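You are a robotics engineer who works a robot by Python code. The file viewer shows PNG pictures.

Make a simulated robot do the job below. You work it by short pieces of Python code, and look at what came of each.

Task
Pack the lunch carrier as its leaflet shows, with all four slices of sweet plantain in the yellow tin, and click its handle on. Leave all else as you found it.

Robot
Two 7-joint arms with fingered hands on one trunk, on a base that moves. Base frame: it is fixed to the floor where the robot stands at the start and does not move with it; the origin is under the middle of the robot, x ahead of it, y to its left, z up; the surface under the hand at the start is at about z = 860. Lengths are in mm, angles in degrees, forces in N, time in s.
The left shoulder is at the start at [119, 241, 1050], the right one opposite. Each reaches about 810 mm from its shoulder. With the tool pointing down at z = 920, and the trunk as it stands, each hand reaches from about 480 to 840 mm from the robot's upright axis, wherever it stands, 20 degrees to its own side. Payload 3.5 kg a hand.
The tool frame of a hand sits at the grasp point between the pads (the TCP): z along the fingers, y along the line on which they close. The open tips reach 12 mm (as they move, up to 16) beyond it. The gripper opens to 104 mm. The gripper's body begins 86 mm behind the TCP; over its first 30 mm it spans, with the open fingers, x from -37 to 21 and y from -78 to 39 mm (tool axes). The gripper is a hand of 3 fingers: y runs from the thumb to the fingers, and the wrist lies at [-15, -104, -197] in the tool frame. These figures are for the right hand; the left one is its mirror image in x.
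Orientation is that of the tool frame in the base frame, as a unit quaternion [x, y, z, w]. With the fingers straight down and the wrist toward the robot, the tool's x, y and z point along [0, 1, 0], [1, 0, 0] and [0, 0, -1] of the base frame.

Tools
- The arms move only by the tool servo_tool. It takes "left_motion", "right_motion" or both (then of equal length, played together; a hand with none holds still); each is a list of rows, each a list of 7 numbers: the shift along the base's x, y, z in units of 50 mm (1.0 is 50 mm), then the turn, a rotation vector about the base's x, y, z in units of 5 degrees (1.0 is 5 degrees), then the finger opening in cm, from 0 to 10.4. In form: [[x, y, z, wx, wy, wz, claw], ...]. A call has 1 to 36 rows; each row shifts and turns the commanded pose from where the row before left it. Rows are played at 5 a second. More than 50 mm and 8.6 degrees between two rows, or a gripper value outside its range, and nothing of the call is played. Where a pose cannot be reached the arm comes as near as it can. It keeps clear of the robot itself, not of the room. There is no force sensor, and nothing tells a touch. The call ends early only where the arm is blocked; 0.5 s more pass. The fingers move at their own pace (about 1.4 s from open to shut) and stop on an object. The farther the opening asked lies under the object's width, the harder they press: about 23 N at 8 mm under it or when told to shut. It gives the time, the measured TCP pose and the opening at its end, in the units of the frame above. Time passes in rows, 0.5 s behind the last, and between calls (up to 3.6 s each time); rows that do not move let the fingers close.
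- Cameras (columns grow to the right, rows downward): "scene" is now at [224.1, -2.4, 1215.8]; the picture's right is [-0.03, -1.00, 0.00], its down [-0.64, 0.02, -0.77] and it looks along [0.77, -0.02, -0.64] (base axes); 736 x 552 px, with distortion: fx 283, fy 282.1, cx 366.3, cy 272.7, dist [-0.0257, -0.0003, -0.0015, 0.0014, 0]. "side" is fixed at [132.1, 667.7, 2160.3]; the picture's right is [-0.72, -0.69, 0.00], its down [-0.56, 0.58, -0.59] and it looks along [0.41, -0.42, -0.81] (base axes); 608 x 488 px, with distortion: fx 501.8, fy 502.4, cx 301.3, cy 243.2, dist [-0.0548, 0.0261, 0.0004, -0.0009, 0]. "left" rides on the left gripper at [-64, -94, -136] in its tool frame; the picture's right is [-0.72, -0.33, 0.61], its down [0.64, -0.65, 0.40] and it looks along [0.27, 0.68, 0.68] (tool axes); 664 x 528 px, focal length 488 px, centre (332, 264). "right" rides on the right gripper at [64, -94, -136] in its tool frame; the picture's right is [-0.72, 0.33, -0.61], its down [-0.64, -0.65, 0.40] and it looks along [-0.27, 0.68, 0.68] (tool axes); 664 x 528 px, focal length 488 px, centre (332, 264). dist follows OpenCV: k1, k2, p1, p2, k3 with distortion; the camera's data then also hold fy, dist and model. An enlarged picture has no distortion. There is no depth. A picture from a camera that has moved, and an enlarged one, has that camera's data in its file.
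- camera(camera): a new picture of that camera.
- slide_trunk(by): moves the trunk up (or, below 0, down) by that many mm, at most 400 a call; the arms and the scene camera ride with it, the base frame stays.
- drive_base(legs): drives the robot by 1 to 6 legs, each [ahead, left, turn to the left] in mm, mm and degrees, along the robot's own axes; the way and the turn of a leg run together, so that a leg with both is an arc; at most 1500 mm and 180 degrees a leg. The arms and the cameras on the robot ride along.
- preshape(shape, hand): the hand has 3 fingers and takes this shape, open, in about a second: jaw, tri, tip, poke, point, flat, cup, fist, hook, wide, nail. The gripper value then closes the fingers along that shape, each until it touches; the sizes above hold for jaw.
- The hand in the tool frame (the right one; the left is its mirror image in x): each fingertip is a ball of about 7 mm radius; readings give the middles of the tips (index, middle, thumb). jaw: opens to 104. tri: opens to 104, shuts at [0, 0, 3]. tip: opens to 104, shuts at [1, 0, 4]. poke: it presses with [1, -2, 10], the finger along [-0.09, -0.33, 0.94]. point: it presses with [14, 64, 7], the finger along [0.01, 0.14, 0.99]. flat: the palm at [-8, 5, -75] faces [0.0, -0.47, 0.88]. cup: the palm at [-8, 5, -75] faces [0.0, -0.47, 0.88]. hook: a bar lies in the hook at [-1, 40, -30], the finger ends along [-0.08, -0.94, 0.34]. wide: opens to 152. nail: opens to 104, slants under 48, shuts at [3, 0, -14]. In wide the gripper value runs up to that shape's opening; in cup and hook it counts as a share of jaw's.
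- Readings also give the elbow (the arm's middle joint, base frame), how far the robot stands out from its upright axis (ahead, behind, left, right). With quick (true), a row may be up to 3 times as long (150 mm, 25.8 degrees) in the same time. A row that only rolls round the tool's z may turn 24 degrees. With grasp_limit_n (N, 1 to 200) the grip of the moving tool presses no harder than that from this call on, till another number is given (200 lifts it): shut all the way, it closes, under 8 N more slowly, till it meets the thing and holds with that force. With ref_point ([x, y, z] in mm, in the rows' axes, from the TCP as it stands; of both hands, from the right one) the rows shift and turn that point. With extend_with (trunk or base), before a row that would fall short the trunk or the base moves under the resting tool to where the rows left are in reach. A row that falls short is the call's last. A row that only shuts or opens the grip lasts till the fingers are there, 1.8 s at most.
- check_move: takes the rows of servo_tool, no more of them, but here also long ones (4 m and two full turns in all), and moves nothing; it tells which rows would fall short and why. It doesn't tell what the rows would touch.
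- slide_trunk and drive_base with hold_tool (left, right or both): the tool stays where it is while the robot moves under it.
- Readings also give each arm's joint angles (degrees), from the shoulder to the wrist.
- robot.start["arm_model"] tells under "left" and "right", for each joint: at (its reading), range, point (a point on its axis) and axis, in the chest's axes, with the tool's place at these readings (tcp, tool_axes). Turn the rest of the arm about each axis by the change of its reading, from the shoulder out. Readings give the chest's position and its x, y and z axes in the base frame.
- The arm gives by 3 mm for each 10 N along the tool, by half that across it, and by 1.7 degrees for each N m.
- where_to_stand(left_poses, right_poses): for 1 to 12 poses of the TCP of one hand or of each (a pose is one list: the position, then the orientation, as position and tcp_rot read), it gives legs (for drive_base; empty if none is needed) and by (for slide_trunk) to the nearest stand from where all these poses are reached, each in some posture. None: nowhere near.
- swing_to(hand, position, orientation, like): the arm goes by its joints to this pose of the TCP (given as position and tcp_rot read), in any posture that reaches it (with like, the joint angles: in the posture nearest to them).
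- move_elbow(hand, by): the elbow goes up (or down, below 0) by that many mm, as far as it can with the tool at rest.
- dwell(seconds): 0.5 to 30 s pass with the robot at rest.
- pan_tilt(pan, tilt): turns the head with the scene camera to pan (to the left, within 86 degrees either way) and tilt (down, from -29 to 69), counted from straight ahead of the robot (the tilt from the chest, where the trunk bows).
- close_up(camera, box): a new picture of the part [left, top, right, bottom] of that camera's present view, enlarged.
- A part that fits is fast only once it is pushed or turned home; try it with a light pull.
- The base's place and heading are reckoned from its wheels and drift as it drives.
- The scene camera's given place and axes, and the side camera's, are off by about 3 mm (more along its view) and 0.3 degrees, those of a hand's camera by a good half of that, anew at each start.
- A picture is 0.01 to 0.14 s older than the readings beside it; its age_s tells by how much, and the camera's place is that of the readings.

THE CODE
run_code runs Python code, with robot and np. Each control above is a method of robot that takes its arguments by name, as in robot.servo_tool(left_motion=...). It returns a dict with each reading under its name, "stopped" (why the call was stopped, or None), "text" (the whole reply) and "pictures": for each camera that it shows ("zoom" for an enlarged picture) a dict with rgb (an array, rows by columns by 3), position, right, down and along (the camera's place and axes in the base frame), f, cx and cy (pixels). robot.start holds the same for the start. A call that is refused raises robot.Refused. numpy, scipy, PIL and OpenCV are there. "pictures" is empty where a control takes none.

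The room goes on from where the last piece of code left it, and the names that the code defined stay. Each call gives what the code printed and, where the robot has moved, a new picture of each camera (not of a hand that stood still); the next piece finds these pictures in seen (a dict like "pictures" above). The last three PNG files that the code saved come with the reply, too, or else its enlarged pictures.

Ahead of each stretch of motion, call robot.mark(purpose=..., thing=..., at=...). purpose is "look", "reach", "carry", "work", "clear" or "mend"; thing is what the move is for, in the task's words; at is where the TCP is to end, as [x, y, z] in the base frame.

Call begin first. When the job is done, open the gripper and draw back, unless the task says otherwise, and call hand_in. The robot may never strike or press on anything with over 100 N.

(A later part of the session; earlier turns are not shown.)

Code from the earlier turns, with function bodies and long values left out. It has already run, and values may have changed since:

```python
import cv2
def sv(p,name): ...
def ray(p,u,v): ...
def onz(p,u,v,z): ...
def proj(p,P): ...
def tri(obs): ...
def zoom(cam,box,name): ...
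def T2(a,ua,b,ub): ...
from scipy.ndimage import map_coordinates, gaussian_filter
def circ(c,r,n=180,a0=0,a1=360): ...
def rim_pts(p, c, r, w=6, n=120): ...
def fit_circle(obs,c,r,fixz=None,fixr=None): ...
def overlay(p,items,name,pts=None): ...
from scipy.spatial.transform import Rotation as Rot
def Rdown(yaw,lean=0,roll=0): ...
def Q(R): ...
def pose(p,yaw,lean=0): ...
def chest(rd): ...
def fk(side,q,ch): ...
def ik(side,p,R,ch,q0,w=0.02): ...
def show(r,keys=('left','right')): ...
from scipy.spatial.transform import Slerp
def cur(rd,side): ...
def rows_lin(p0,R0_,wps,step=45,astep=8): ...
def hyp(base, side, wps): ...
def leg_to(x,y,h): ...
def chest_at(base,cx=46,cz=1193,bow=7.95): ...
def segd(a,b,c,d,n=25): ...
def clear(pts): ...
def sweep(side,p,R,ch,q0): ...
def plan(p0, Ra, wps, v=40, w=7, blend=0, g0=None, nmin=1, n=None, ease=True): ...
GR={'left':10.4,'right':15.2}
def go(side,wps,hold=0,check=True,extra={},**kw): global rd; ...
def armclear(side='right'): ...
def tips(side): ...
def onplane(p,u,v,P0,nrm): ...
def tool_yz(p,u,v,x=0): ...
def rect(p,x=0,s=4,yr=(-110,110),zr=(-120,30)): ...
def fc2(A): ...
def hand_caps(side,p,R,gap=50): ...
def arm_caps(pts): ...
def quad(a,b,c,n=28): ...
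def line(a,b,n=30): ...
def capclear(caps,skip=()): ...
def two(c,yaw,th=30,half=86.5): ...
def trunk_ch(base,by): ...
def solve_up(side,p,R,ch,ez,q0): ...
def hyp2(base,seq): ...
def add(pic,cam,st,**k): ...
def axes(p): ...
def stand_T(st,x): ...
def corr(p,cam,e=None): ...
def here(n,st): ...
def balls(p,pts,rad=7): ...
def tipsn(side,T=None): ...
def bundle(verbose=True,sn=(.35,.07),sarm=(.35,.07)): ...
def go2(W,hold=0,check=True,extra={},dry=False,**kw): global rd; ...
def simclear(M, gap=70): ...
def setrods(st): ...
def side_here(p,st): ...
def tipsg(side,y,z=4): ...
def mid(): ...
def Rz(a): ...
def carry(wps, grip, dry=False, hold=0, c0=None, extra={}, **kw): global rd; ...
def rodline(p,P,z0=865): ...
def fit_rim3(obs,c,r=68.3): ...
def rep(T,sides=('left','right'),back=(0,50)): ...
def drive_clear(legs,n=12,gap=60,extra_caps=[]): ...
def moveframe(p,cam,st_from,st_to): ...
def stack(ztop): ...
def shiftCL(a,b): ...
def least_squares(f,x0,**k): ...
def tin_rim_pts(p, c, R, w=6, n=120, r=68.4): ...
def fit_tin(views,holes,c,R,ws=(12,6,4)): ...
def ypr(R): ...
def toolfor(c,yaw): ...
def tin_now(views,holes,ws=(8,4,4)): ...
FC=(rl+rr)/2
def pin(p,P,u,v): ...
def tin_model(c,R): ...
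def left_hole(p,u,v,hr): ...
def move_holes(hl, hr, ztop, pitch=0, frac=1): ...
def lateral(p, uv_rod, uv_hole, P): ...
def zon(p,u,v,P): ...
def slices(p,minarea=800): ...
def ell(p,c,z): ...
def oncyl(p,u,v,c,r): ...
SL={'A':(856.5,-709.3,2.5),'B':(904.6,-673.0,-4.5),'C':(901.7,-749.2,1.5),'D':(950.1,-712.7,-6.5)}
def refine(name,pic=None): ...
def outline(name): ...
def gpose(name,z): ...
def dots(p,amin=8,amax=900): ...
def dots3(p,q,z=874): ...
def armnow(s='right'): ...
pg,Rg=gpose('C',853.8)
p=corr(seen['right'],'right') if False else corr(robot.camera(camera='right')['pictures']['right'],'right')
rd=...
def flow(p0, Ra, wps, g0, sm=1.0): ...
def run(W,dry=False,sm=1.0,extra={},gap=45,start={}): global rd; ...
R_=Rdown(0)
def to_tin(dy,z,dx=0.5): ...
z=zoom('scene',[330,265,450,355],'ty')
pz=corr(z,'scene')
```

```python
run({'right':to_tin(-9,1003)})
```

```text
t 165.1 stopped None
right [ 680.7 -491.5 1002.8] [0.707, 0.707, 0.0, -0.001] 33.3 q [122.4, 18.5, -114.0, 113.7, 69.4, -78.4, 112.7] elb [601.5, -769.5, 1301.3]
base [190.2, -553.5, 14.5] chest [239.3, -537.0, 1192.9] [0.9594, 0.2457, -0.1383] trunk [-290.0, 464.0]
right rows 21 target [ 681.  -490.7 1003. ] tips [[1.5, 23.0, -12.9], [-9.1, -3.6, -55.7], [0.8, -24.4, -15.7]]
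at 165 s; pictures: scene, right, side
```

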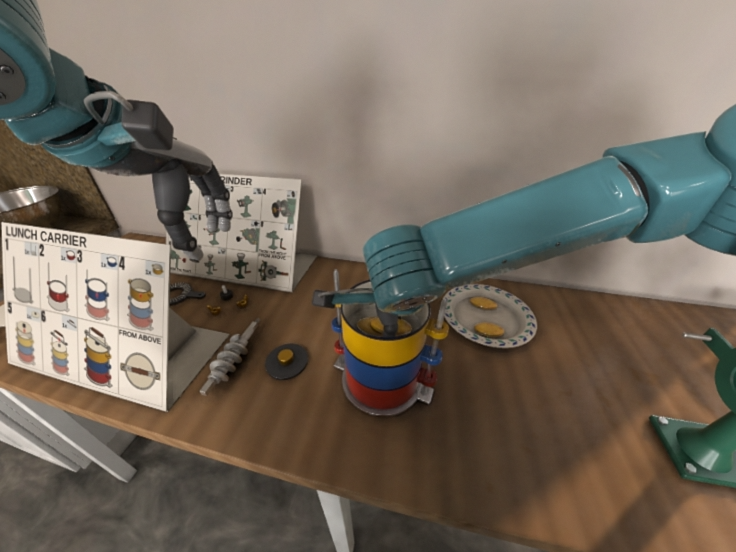

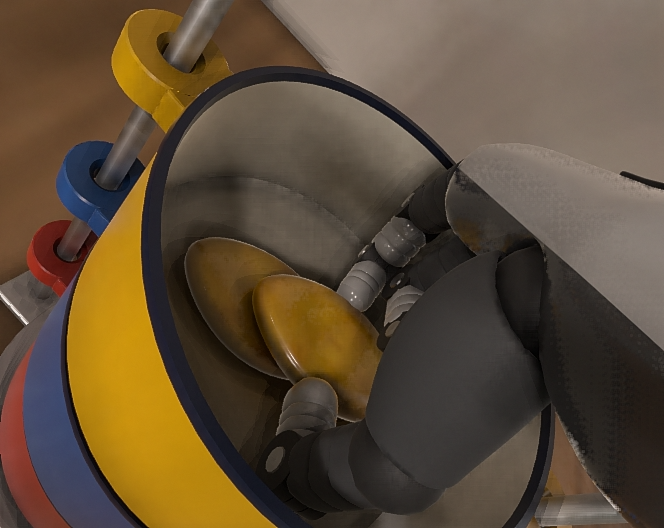

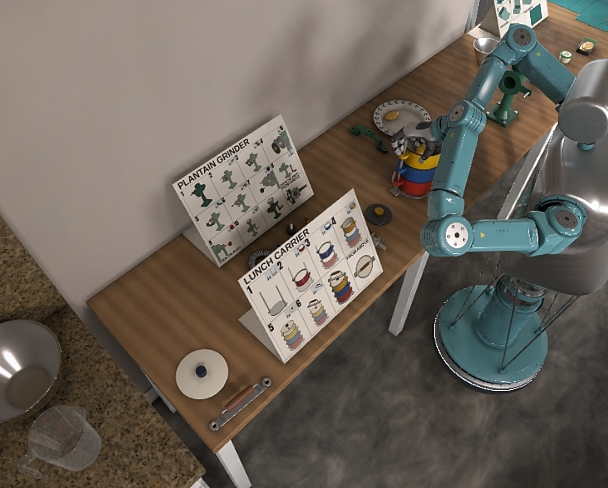

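```python
z=zoom('scene',[430,270,550,360],'pl'); pz=corr(z,'scene')
for c in slices(pz,600): print(ell(pz,c,867.3))
PC=np.array([899.5,-710.5])
overlay(pz,[circ([*PC,879],110,120),circ([*PC,862.5],72,90),circ([*PC,875],88,90)],'pl.png')
r=robot.close_up(camera='right',box=[320,160,500,340])['pictures']['zoom']; sv(r,'fi.png'); pr=corr(r,'right')
p0,Ra=cur(rd,'right')
def tool_pt(p,u,v,xt):
    o,d=ray(p,u,v); o=Ra.T@(o-p0); d=Ra.T@d; return o+d*(xt-o[0])/d[0]
pf=corr(seen['right'],'right')
for nm,uv,xt in (('tip',(360,285),1.5),('dip',(385,258),3),('mid',(400,240),4),('pip',(430,205),6),('thumbtip',(310,403),1),('thumbIP',(290,470),1)): print(nm,tool_pt(pf,*uv,xt))
```

```text
[ 850.8 -709.3   64.9   41.5    4. ]
[ 831.6 -592.9   66.5   46.5  -88.7]
[ 944.3 -709.4   65.3   43.2   -7.3]
tip [  1.5  26.3 -17.5]
dip [  3.   32.1 -30.1]
mid [  4.   36.4 -37.2]
pip [  6.   43.8 -51.2]
thumbtip [  1.  -24.1 -16.2]
thumbIP [  1.  -45.8 -20.5]
at 165 s; pictures: pl.png, fi.png
```

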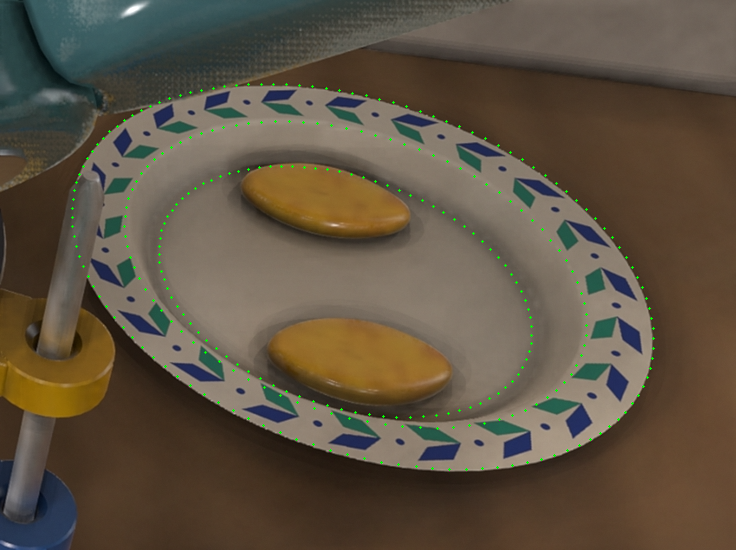

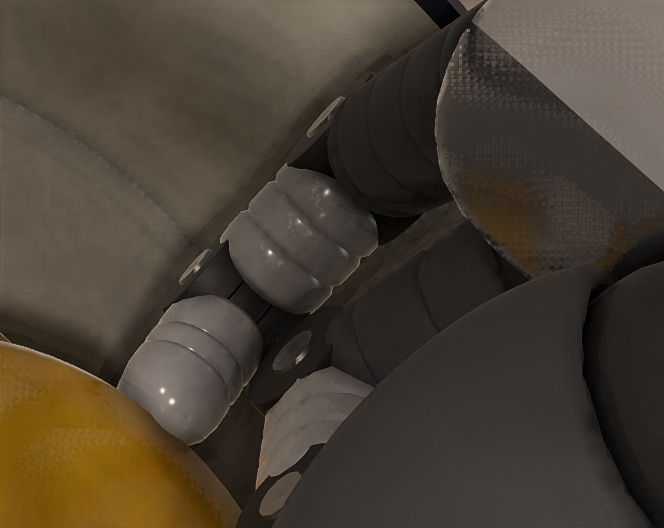

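```python
SL['D']=(944.6,-709.4,-6); SL['A']=(851,-709,3)
robot.mark(purpose='clear',thing='second slice of sweet plantain in the yellow tin',at=[float(FC[0]),float(FC[1])-8,1082])
rd=robot.servo_tool(right_motion=[[0,0,0,0,0,0,4.3]]); GR['right']=4.3; show(rd,('right',))
def from_tin(pg,Rg,g):
    p=cur(rd,'right')[0]
    return [((FC[0]+1,p[1]*0.6+FC[1]*0.4,1088),Rdown(0),4.3,25),((745,-490,1096),Rdown(0),4.3,35),((830,-575,1070),Rdown(0),g,38),(pg+[-6,12,45],Rg,g,38),(pg,Rg,g,22)]
pg,Rg=gpose('D',882); pg=pg+[-3,0,0]
robot.mark(purpose='reach',thing='third slice of sweet plantain',at=[935,-710,855])
run({'right':from_tin(pg,Rg,4.6)},dry=True)
run({'right':from_tin(pg,Rg,4.6)})
print(refine('D',robot.camera(camera='right')['pictures']['right']))
```

```text
t 166.4 stopped None
right [ 680.4 -491.6 1002.4] [0.707, 0.707, 0.0, -0.001] 43.4 q [122.4, 18.5, -114.0, 113.8, 69.3, -78.4, 112.7] elb [601.5, -769.5, 1301.3]
base [190.2, -553.5, 14.5] chest [239.4, -537.1, 1192.9] [0.9594, 0.2457, -0.1384] trunk [-290.0, 464.0]
19 rows every row is in reach
right {'rodL': 66, 'rodR': 33, 'leaf1': 298, 'leaf2': 344, 'grinder': 88, 'wall': 79, 'pins': 92, 'stack': 6, 'jug': 1145} q [  99.   34. -119.   60.   70.  -43.   63.] elbow [ 611. -844. 1182.]
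[[680.0, -491.0, 1009.0], [681.0, -490.0, 1026.0], [681.0, -489.0, 1050.0], [683.0, -488.0, 1073.0], [699.0, -488.0, 1088.0], [729.0, -491.0, 1093.0], [758.0, -505.0, 1091.0], [784.0, -529.0, 1084.0], [809.0, -554.0, 1076.0], [831.0, -577.0, 1063.0], [851.0, -599.0, 1042.0], [868.0, -620.0, 1018.0], [886.0, -641.0, 994.0], [904.0, -662.0, 970.0], [922.0, -682.0, 946.0], [934.0, -697.0, 923.0], [939.0, -705.0, 902.0], [941.0, -709.0, 887.0], [942.0, -711.0, 882.0]]
t 170.7 stopped None
right [ 940.8 -709.2  882.6] [0.743, 0.669, -0.001, 0.0] 45.4 q [98.3, 34.0, -117.8, 59.1, 69.4, -43.7, 63.5] elb [611.1, -842.7, 1182.3]
base [190.2, -553.5, 14.5] chest [240.2, -537.7, 1196.2] [0.9598, 0.2458, -0.1355] trunk [-290.0, 464.0]
right rows 19 target [ 941.7 -710.7  882. ] tips [[2.1, 29.7, -14.2], [-8.9, -3.6, -46.6], [0.7, -31.0, -15.2]]
  seen [ 947.6 -708.7   63.1   38.5   -0.3]
[ 947.6 -708.7   63.1   38.5   -0.3]
at 171 s; pictures: scene, right, side
```

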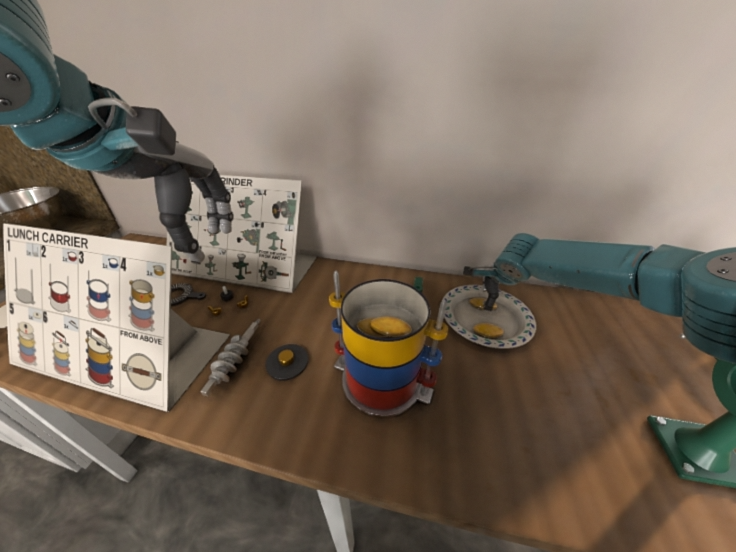

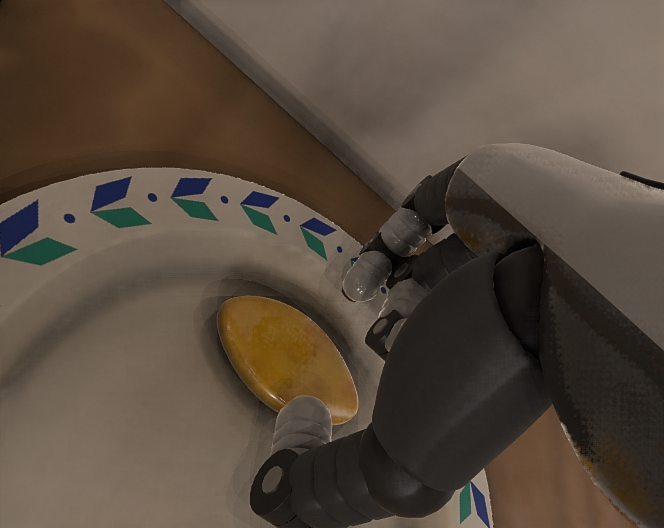

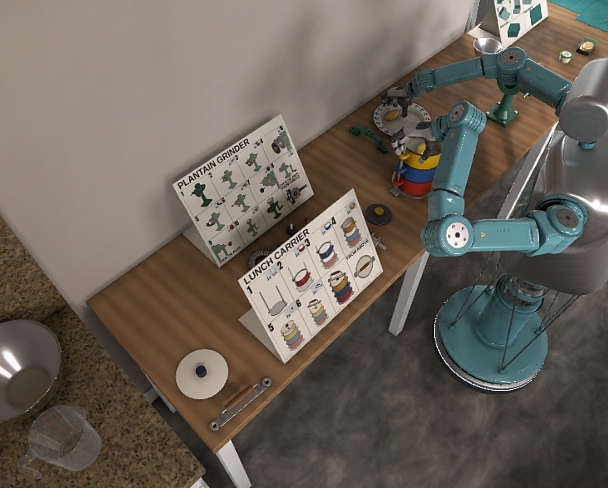

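```python
p=corr(seen['right'],'right')
SL['D']=(947.4,-708.9,-4)
overlay(p,[outline('D'),circ([*PC,879],110,200),circ([*PC,862.5],72,90),circ([*PC,875],88,90)],'ov.png')
z=zoom('scene',[330,265,450,355],'ty')
```

```text
at 171 s; pictures: ov.png, ty.png
```

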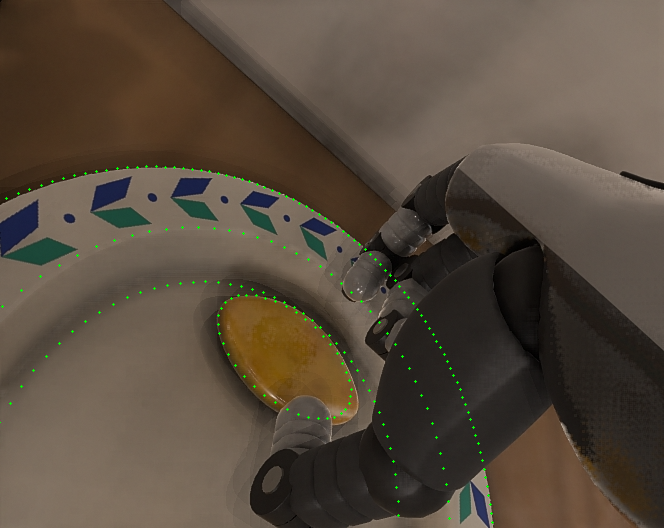

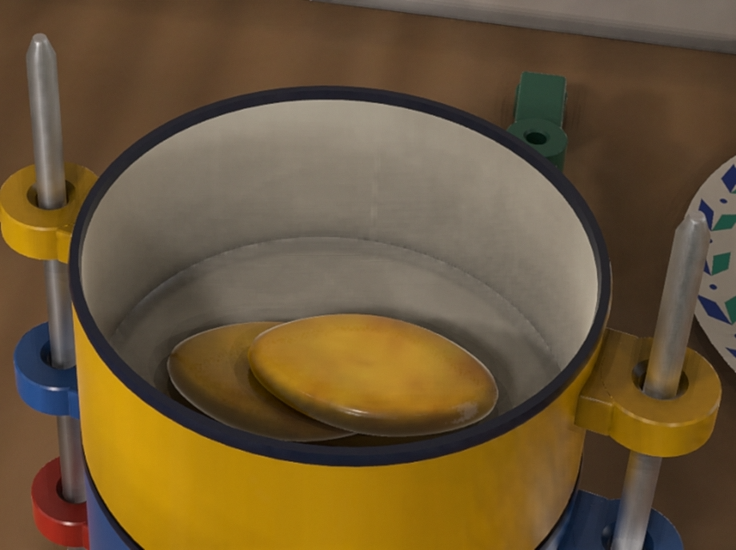

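```python
Rg=Rdown(-5)
run({'right':[((943.2,-710.2,866),Rg,4.6,12),((942.6,-710.2,858),Rg,4.6,6),((935,-709.8,854.3),Rg,4.6,5)]},sm=0.5)
p=corr(robot.camera(camera='right')['pictures']['right'],'right')
overlay(p,[outline('D'),circ([*PC,879],110,200),circ([*PC,862.5],72,90),circ([*PC,875],88,90)],'ov.png')
```

```text
t 172.4 stopped None
right [ 940.1 -709.9  860.7] [0.737, 0.676, 0.007, 0.007] 46.7 q [96.4, 33.6, -120.0, 58.8, 66.7, -39.7, 66.7] elb [609.4, -843.7, 1175.1]
base [190.3, -553.5, 14.5] chest [238.7, -537.5, 1196.7] [0.96, 0.2458, -0.1342] trunk [-290.0, 464.0]
right rows 6 target [ 935.  -709.8  854.3] tips [[1.0, 32.2, -13.9], [-8.9, -3.6, -46.6], [0.7, -31.0, -15.2]]
at 172 s; pictures: scene, right, side, ov.png
```

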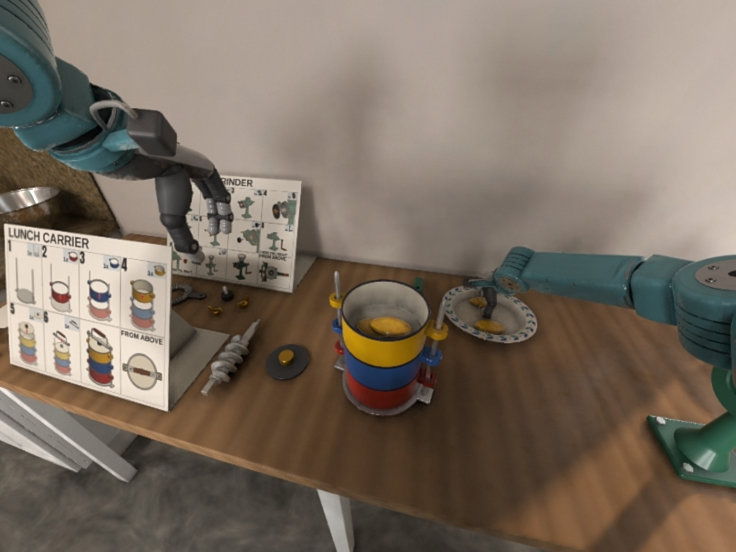

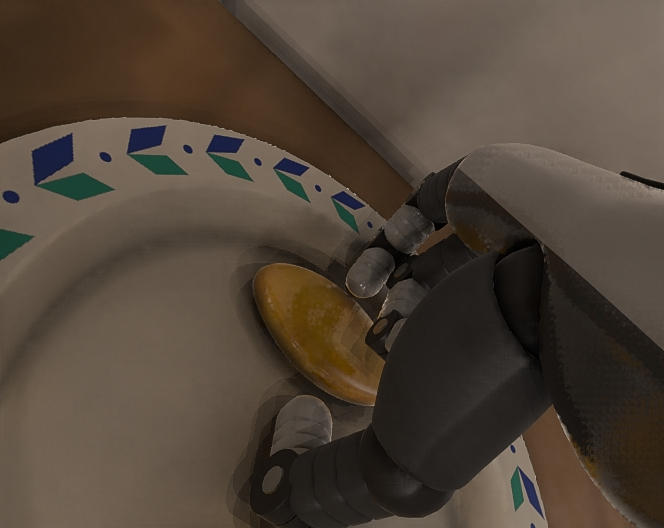

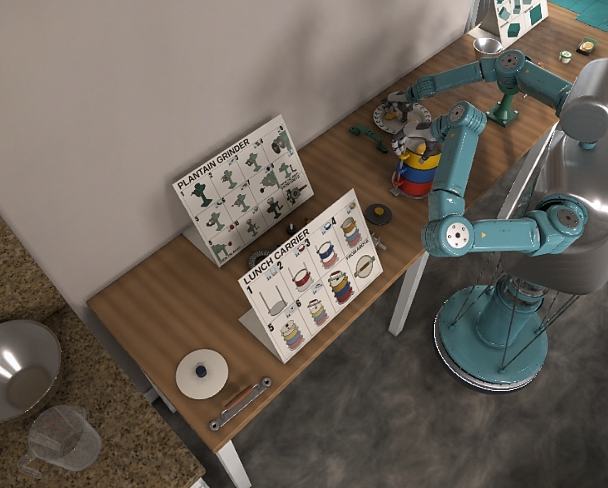

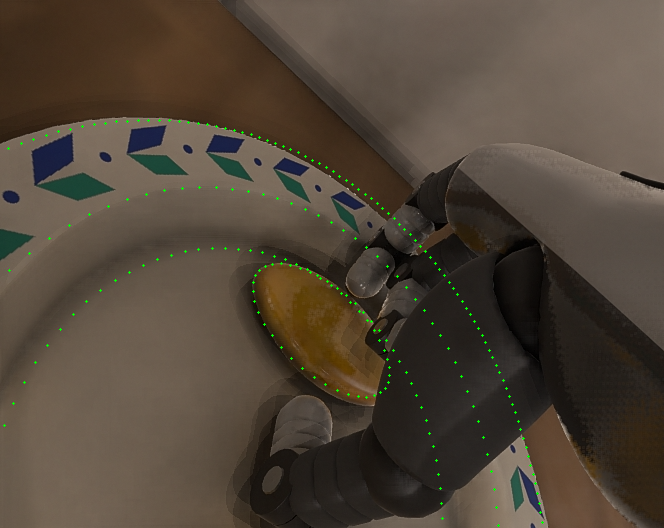

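```python
z=zoom('scene',[430,265,550,355],'pl'); pz=corr(z,'scene')
overlay(pz,[circ([*PC,879],110,120)],'pl.png')
r=robot.close_up(camera='right',box=[240,180,480,420])['pictures']['zoom']; sv(r,'fi.png')
z=zoom('side',[360,80,450,150],'sd')
```

```text
at 172 s; pictures: pl.png, fi.png, sd.png
```

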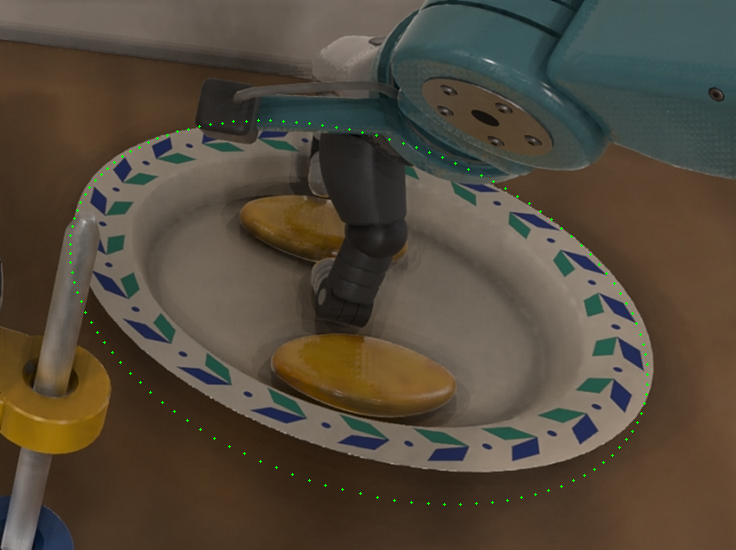

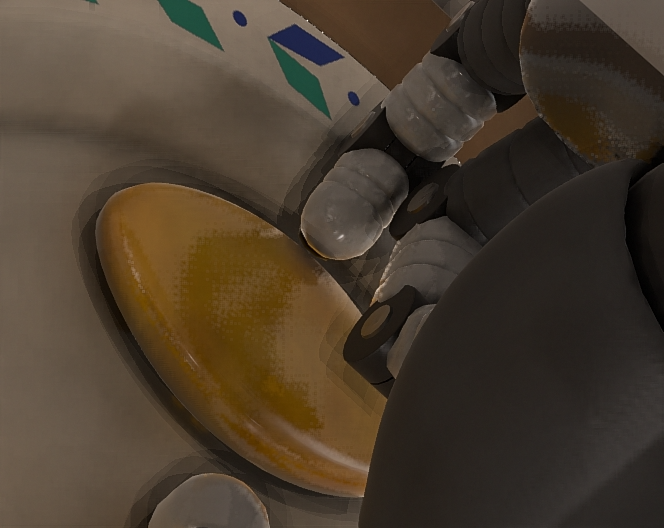

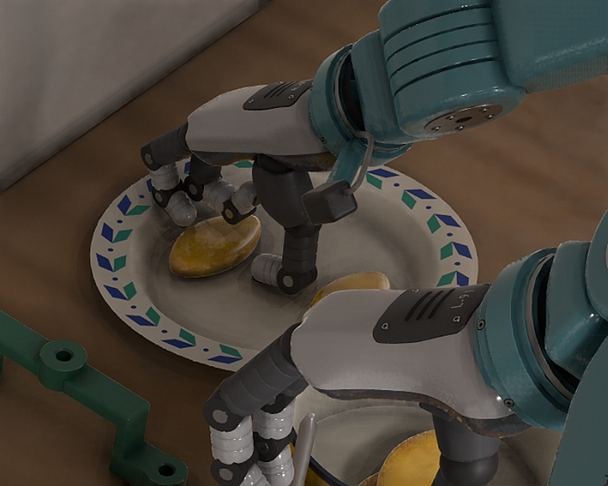

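```python
robot.mark(purpose='mend',thing='third slice of sweet plantain (ease off the plate, slide the slice to its middle)',at=[945,-711,870])
rows=[[0.06,0,0.08,0,0,0,4.6],[0.03,0,0.06,0,0,0,4.6],[0,0,0.05,0,0,0,4.6],[0,0,0.05,0,0,0,4.6],[0.04,0,0.08,0,0,0,3.0],[0.06,-0.02,0.02,0,0,0,1.0],[0,0,0,0,0,0,0.0]]
rd=robot.servo_tool(right_motion=rows); GR['right']=0; show(rd,('right',)); print(rd['right_fingertips'])
z=zoom('scene',[430,265,550,355],'pl'); pz=corr(z,'scene')
for c in slices(pz,600): print(ell(pz,c,867.3))
overlay(pz,[circ([*PC,879],110,120)],'pl.png')
p=corr(robot.camera(camera='right')['pictures']['right'],'right')
SL['D']=(945.8,-709.2,-5)
overlay(p,[outline('D'),circ([*PC,879],110,200)],'ov.png')
z=zoom('side',[360,80,450,150],'sd')
```

```text
t 175.3 stopped None
right [ 946.3 -713.4  869.9] [0.738, 0.675, 0.001, 0.002] 0.0 q [96.5, 32.8, -118.3, 55.5, 71.2, -41.0, 60.8] elb [613.1, -838.3, 1174.6]
base [190.2, -553.5, 14.5] chest [239.1, -539.4, 1196.0] [0.9599, 0.2458, -0.1351] trunk [-290.0, 464.0]
[[4.0, 4.5, -12.9], [-8.9, -3.6, -46.6], [1.5, -7.9, -14.7]]
[ 856.6 -708.4   65.    39.8   -2.6]
[ 830.4 -592.9   66.7   45.6  -88.3]
[ 940.4 -705.2   62.8   37.3  -22.8]
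at 175 s; pictures: scene, right, side, pl.png, ov.png, sd.png
```

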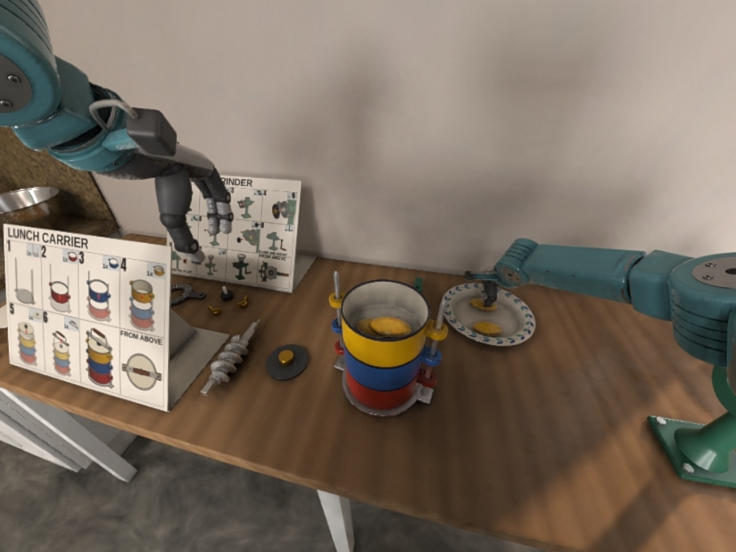

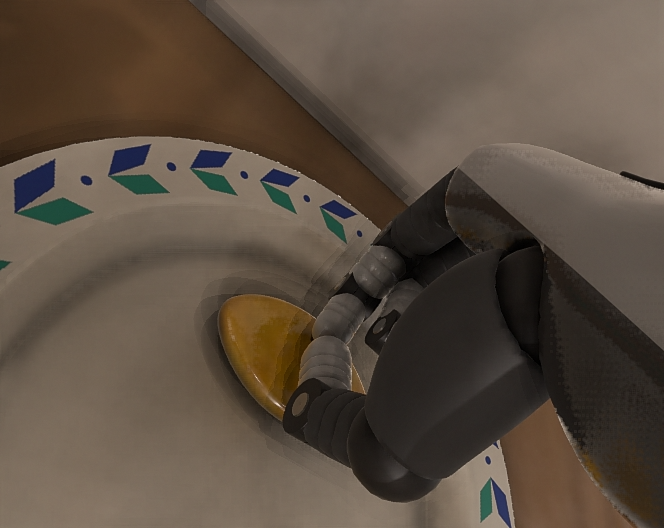

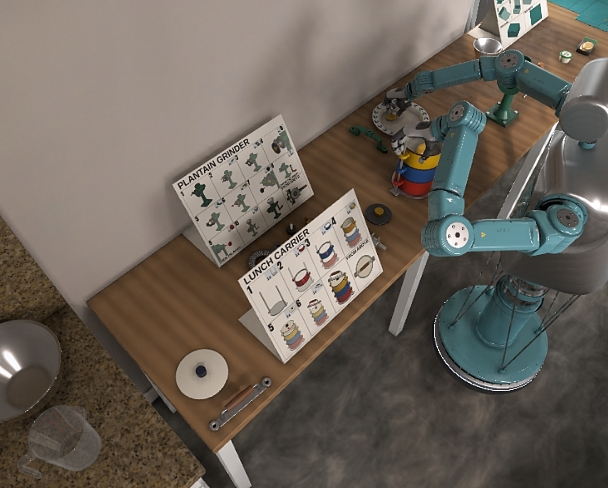

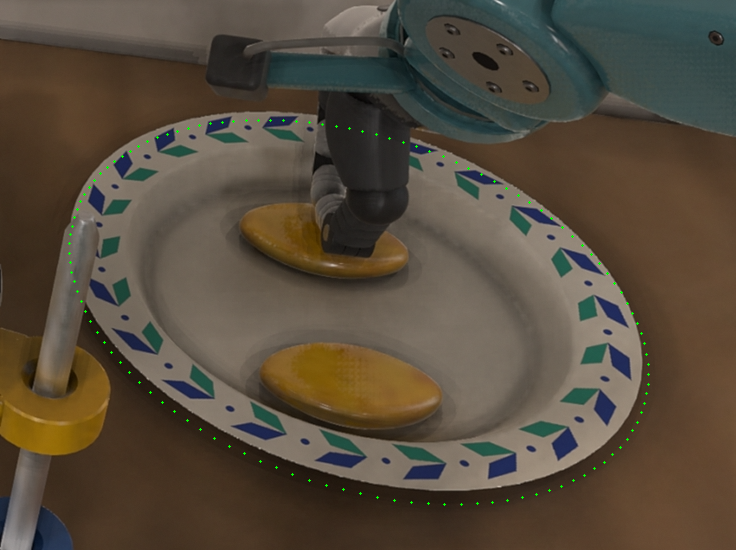

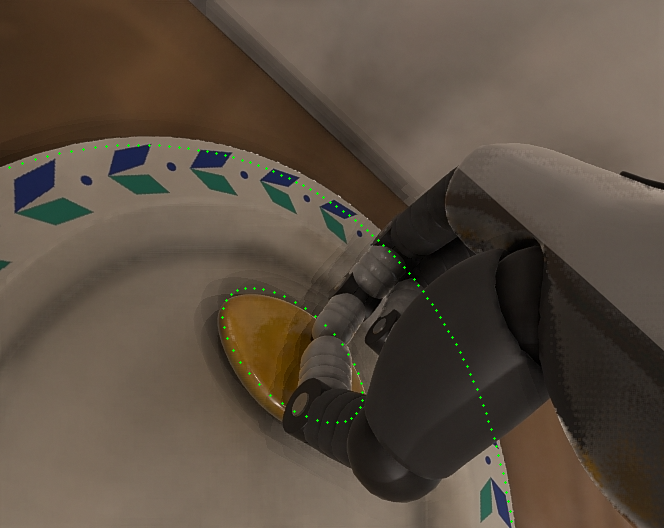

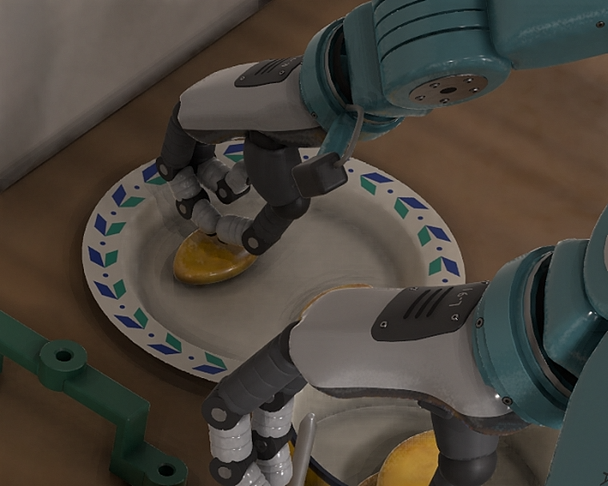

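```python
def plate_fit(pz,c0):
    # outer edge of the plate against the table, along rays from its middle
    hsv=cv2.cvtColor(pz['rgb'],cv2.COLOR_RGB2HSV).astype(float); S_=gaussian_filter(hsv[...,1],1.0); P=[]
    for a in np.radians(np.arange(0,360,4)):
        rr_=np.arange(100,124,0.25); uv=proj(pz,np.stack([c0[0]+rr_*np.cos(a),c0[1]+rr_*np.sin(a),879+0*rr_],1))
        if uv.min()<2 or uv[:,0].max()>S_.shape[1]-3 or uv[:,1].max()>S_.shape[0]-3: continue
        Hh=map_coordinates(hsv[...,0],uv.T[::-1],order=0); s_=map_coordinates(S_,uv.T[::-1],order=1)
        wood=(s_>100)&(Hh<20)
        if wood[-12:].all() and not wood[:4].all():
            i=np.where(~wood)[0][-1]; P.append([c0[0]+rr_[i]*np.cos(a),c0[1]+rr_[i]*np.sin(a)])
    P=np.array(P); s=least_squares(lambda x:np.linalg.norm(P-x[:2],axis=1)-x[2],[*c0,110],loss='soft_l1',f_scale=.5); return s.x,len(P),np.median(abs(s.fun))
print(plate_fit(pz,(904,-709)))
print(plate_fit(p,(904,-709)))
for nm,pp_ in (('pl',pz),('ov',p)):
    SL['D']=(941.6,-709.5,-5)
    overlay(pp_,[outline('D')],nm+'.png')
```

```text
(array([ 905.8, -710.1,  110.2]), 75, np.float64(0.1543355188341735))
(array([ 905.7, -711.6,  110.1]), 23, np.float64(0.07485622976855666))
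at 175 s; pictures: pl.png, ov.png
```

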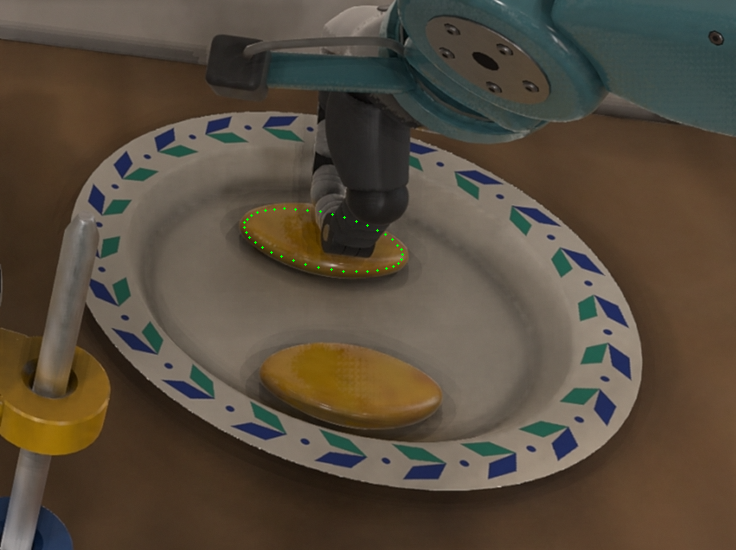

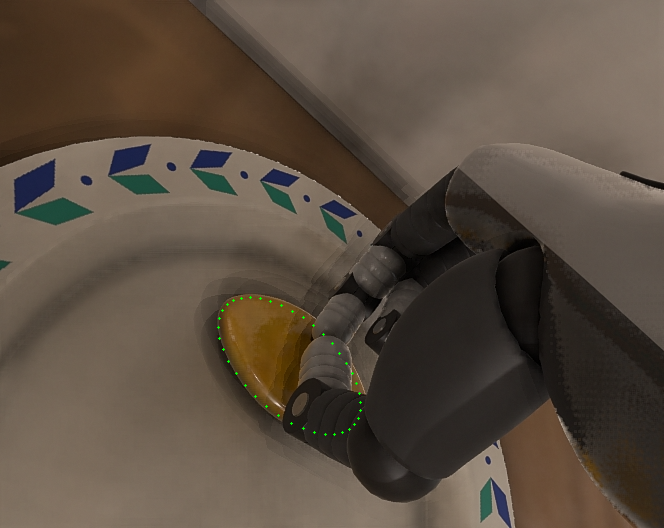

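```python
PC=np.array([905.8,-710.5])
robot.mark(purpose='work',thing='third slice of sweet plantain: slide it onto the flat of the plate',at=[913,-671,863])
Rg=Rdown(-5)
st=np.array([945.6,-712.4,870.4])
M=run({'right':[((943,-712.4,863),Rg,0,5),((913,-671,863),Rg,0,9)]},sm=0.5,start={'right':st})
p=corr(robot.camera(camera='right')['pictures']['right'],'right')
z=zoom('scene',[430,265,550,355],'pl'); pz=corr(z,'scene')
for c in slices(pz,600): print(ell(pz,c,867.3))
print(plate_fit(pz,PC))
```

```text
t 177.4 stopped None
right [ 913.2 -671.8  864.2] [0.738, 0.674, 0.0, 0.001] 0.0 q [99.1, 32.3, -120.9, 67.3, 62.5, -45.4, 76.1] elb [613.0, -836.0, 1183.7]
base [190.2, -553.5, 14.5] chest [239.6, -537.5, 1194.5] [0.9597, 0.2457, -0.1365] trunk [-290.0, 464.0]
right rows 9 target [ 913 -671  863] tips [[4.3, 4.4, -16.1], [-9.1, -3.1, -56.7], [1.5, -6.5, -15.9]]
[ 856.5 -709.    66.    38.1   -0.7]
[ 831.  -592.8   66.3   46.1  -87.8]
[ 939.3 -718.2   44.4   40.9   -0.7]
(array([ 905.9, -710.1,  110.3]), 62, np.float64(0.10913828556940075))
at 177 s; pictures: scene, right, side, pl.png
```

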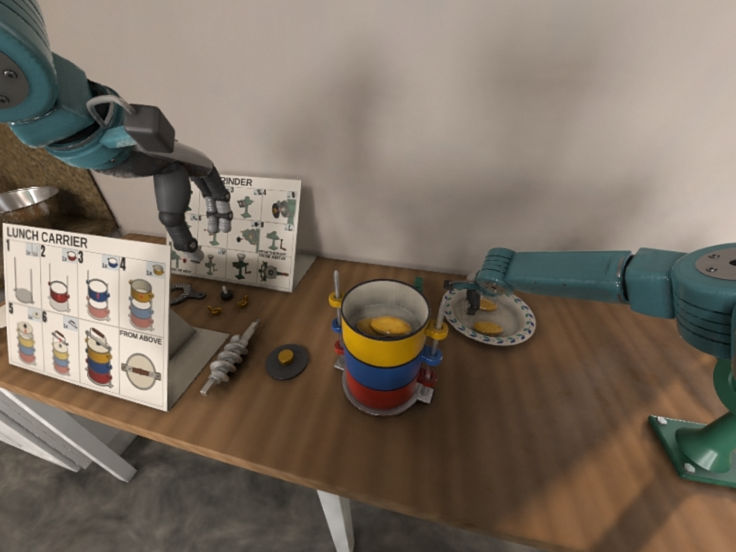

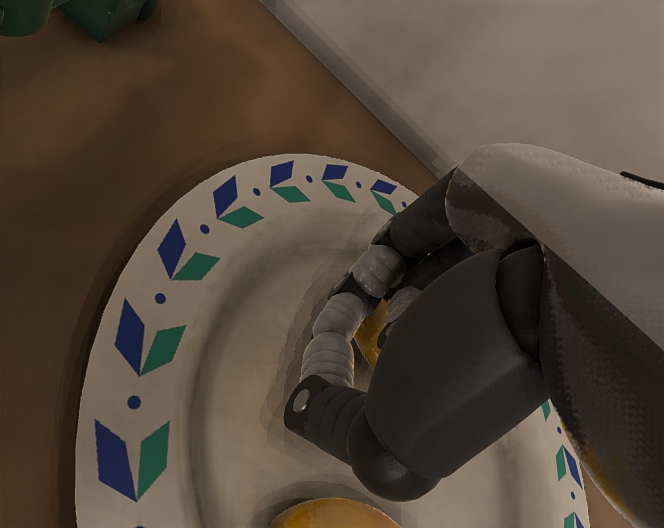

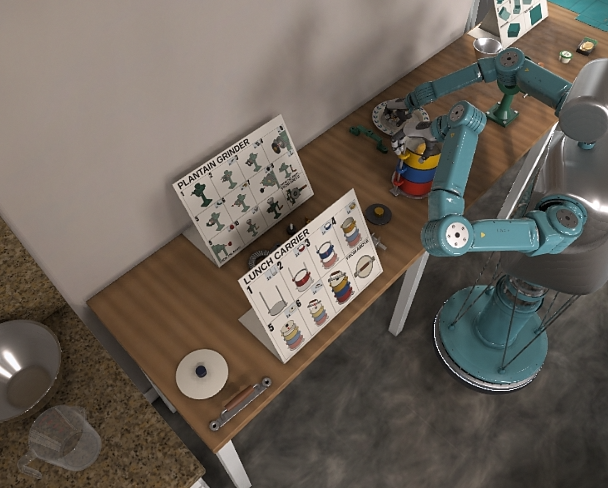

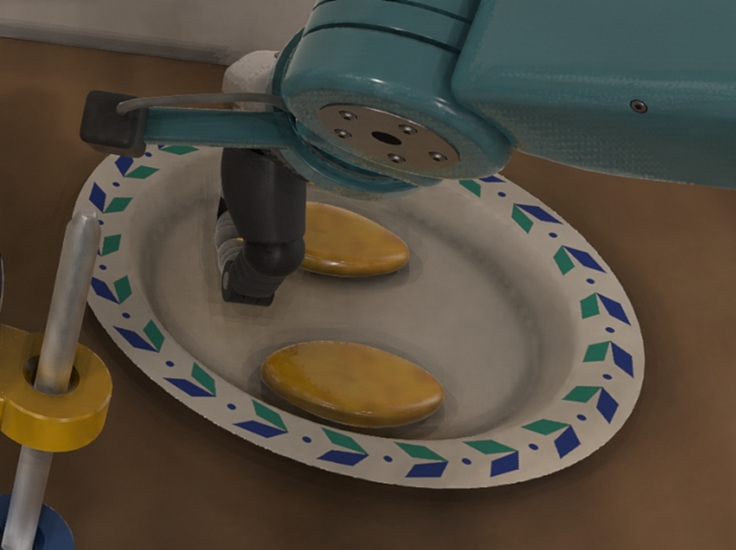

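```python
robot.mark(purpose='reach',thing='near slice of sweet plantain (to slide it off the plate\'s slope)',at=[860.5,-711.5,861])
Rg=Rdown(-2)
run({'right':[((895,-684,869),Rg,0,15),((862,-710.5,869),Rg,0,20),((860.5,-711.8,861),Rg,0,4)]},sm=0.5,start={'right':(913.1,-671.4,863.6)})
z=zoom('scene',[430,265,550,355],'pl'); pz=corr(z,'scene'); print(plate_fit(pz,PC))
r=robot.close_up(camera='right',box=[200,220,460,480])['pictures']['zoom']; sv(r,'fi.png')
z=zoom('side',[360,80,450,150],'sd')
```

```text
t 179.2 stopped None
right [ 859.5 -710.8  863.2] [0.716, 0.698, 0.0, -0.002] 0.0 q [102.2, 45.7, -123.0, 87.4, 52.0, -46.1, 82.2] elb [587.8, -901.5, 1195.3]
base [190.2, -553.5, 14.5] chest [238.2, -537.8, 1196.7] [0.96, 0.2458, -0.1343] trunk [-290.0, 464.0]
right rows 7 target [ 860.5 -711.8  861. ] tips [[3.5, 3.4, -15.3], [-9.1, -3.1, -56.7], [1.5, -6.5, -15.9]]
(array([ 905.9, -710.3,  110.3]), 75, np.float64(0.22740358401503613))
at 179 s; pictures: scene, right, side, pl.png, fi.png, sd.png
```

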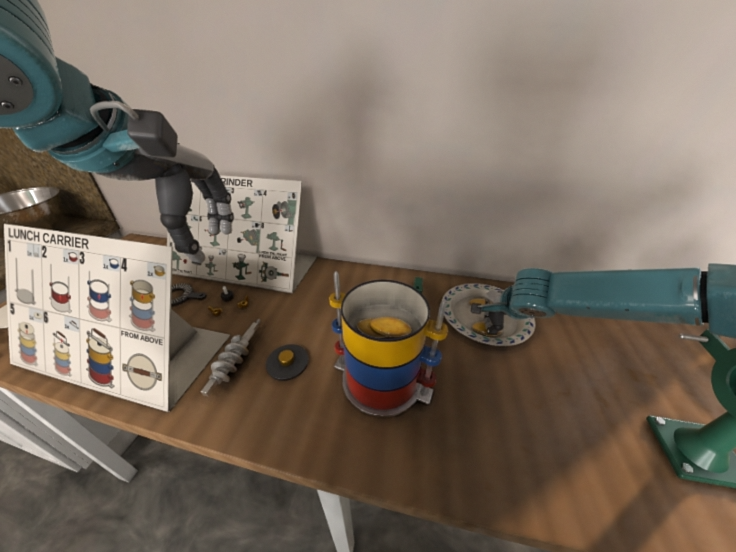

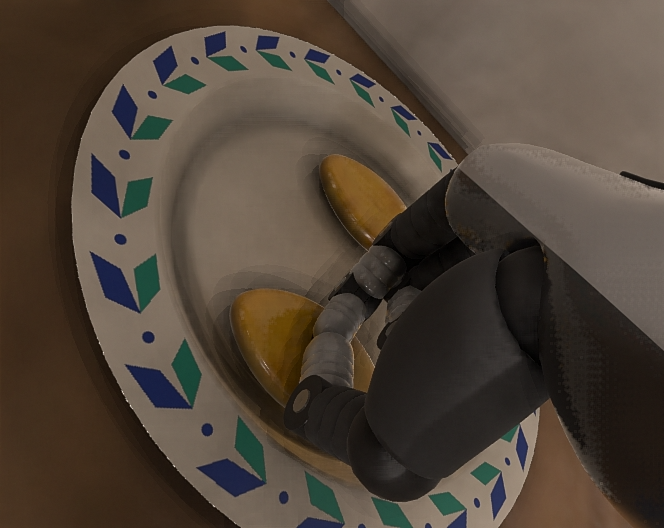

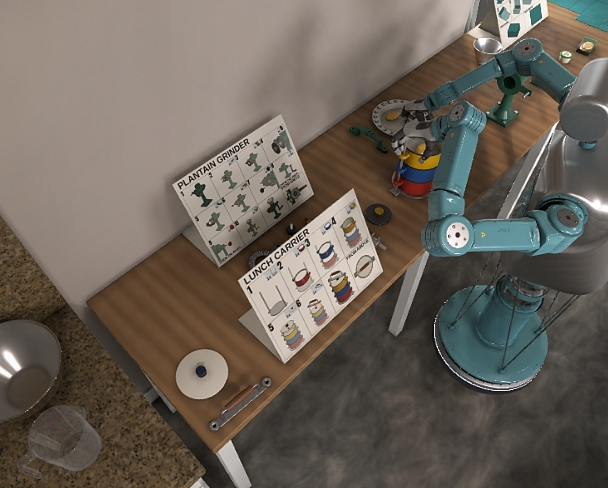

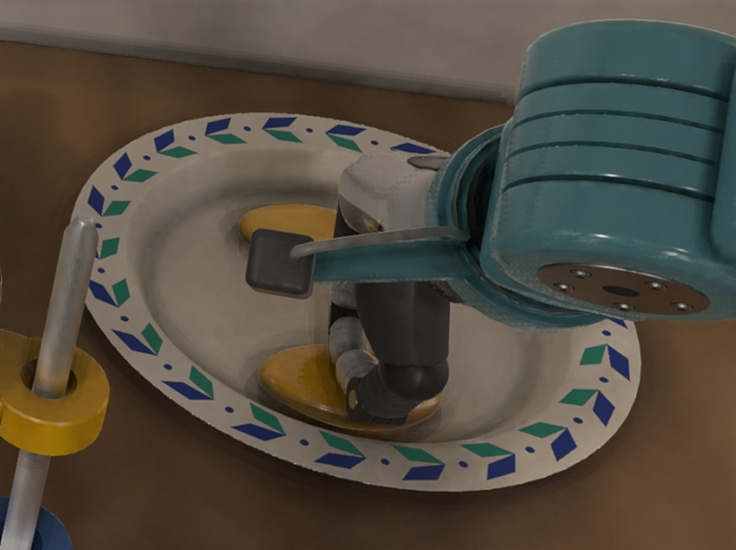

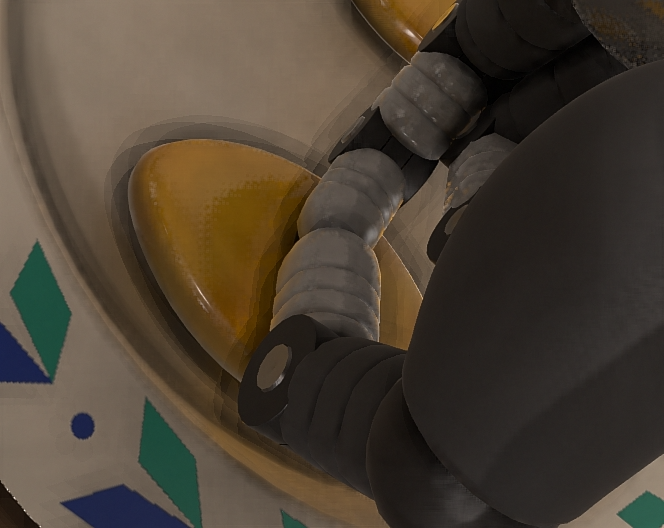

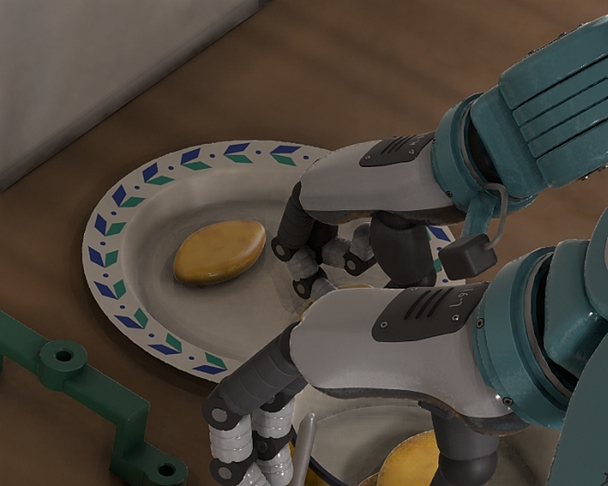

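```python
p=corr(robot.camera(camera='right')['pictures']['right'],'right')
x,n_,e_=plate_fit(p,PC); print(x,n_,e_)
h_=p['position'][2]-879; print('true minus read z',(110.25/x[2]-1)*h_)
for c in slices(pz,600): print(ell(pz,c,867.3))
SL['A']=(857.3,-708.6,-1)
overlay(p,[outline('A'),outline('D'),circ([*PC,879],110.2,200)],'ov.png')
print(rd['right_tcp_rot'],Rot.from_matrix(cur(rd,'right')[1]@Rg.T).as_rotvec(degrees=True))
```

```text
[ 904.9 -710.5  109.2] 42 0.10035972177399088
true minus read z 1.1664531394600737
[ 857.5 -691.7   34.3   30.4   72.9]
[ 830.5 -593.    67.    45.2  -88.4]
[ 951.4 -697.8   45.7   21.7   15.8]
[0.716, 0.698, 0.0, -0.002] [0.2 0.2 0.5]
at 179 s; pictures: ov.png
```

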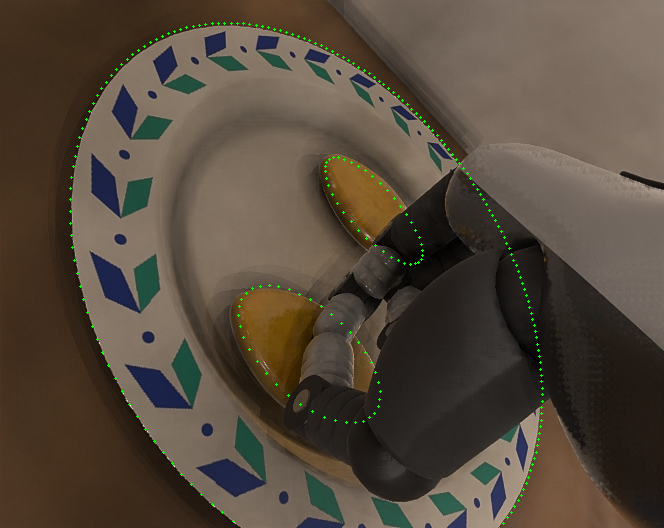

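```python
robot.mark(purpose='work',thing='near slice of sweet plantain: slide it onto the flat of the plate',at=[903.5,-667.5,861])
rd=robot.servo_tool(right_motion=[[0.1,0.1,0,0,0,0,0],[0.12,0.12,0,0,0,0,0]]); show(rd,('right',)); print(rd['right_fingertips'])
p=corr(robot.camera(camera='right')['pictures']['right'],'right')
x,n_,e_=plate_fit(p,PC); print(x,n_,e_,'true minus read z',(110.25/x[2]-1)*(p['position'][2]-879))
overlay(p,[outline('A'),outline('D'),circ([*PC,879],110.2,200)],'ov.png')
z=zoom('scene',[430,265,550,355],'pl'); pz=corr(z,'scene'); print(plate_fit(pz,PC))
overlay(pz,[outline('A'),outline('D')],'pl.png')
```

```text
t 180.1 stopped None
right [ 872.8 -699.9  863.8] [0.716, 0.698, 0.0, -0.002] 0.0 q [101.2, 42.8, -122.2, 83.1, 54.3, -45.5, 80.4] elb [597.0, -887.9, 1192.6]
base [190.2, -553.5, 14.5] chest [238.1, -537.8, 1196.6] [0.96, 0.2458, -0.1343] trunk [-290.0, 464.0]
[[3.5, 3.4, -15.3], [-9.1, -3.1, -56.7], [1.5, -6.5, -15.9]]
[ 907.5 -710.3  110.1] 46 0.07615970022975205 true minus read z 0.1877034010701924
(array([ 905.9, -710.1,  110.3]), 72, np.float64(0.1544554649149461))
at 180 s; pictures: scene, right, side, ov.png, pl.png
```

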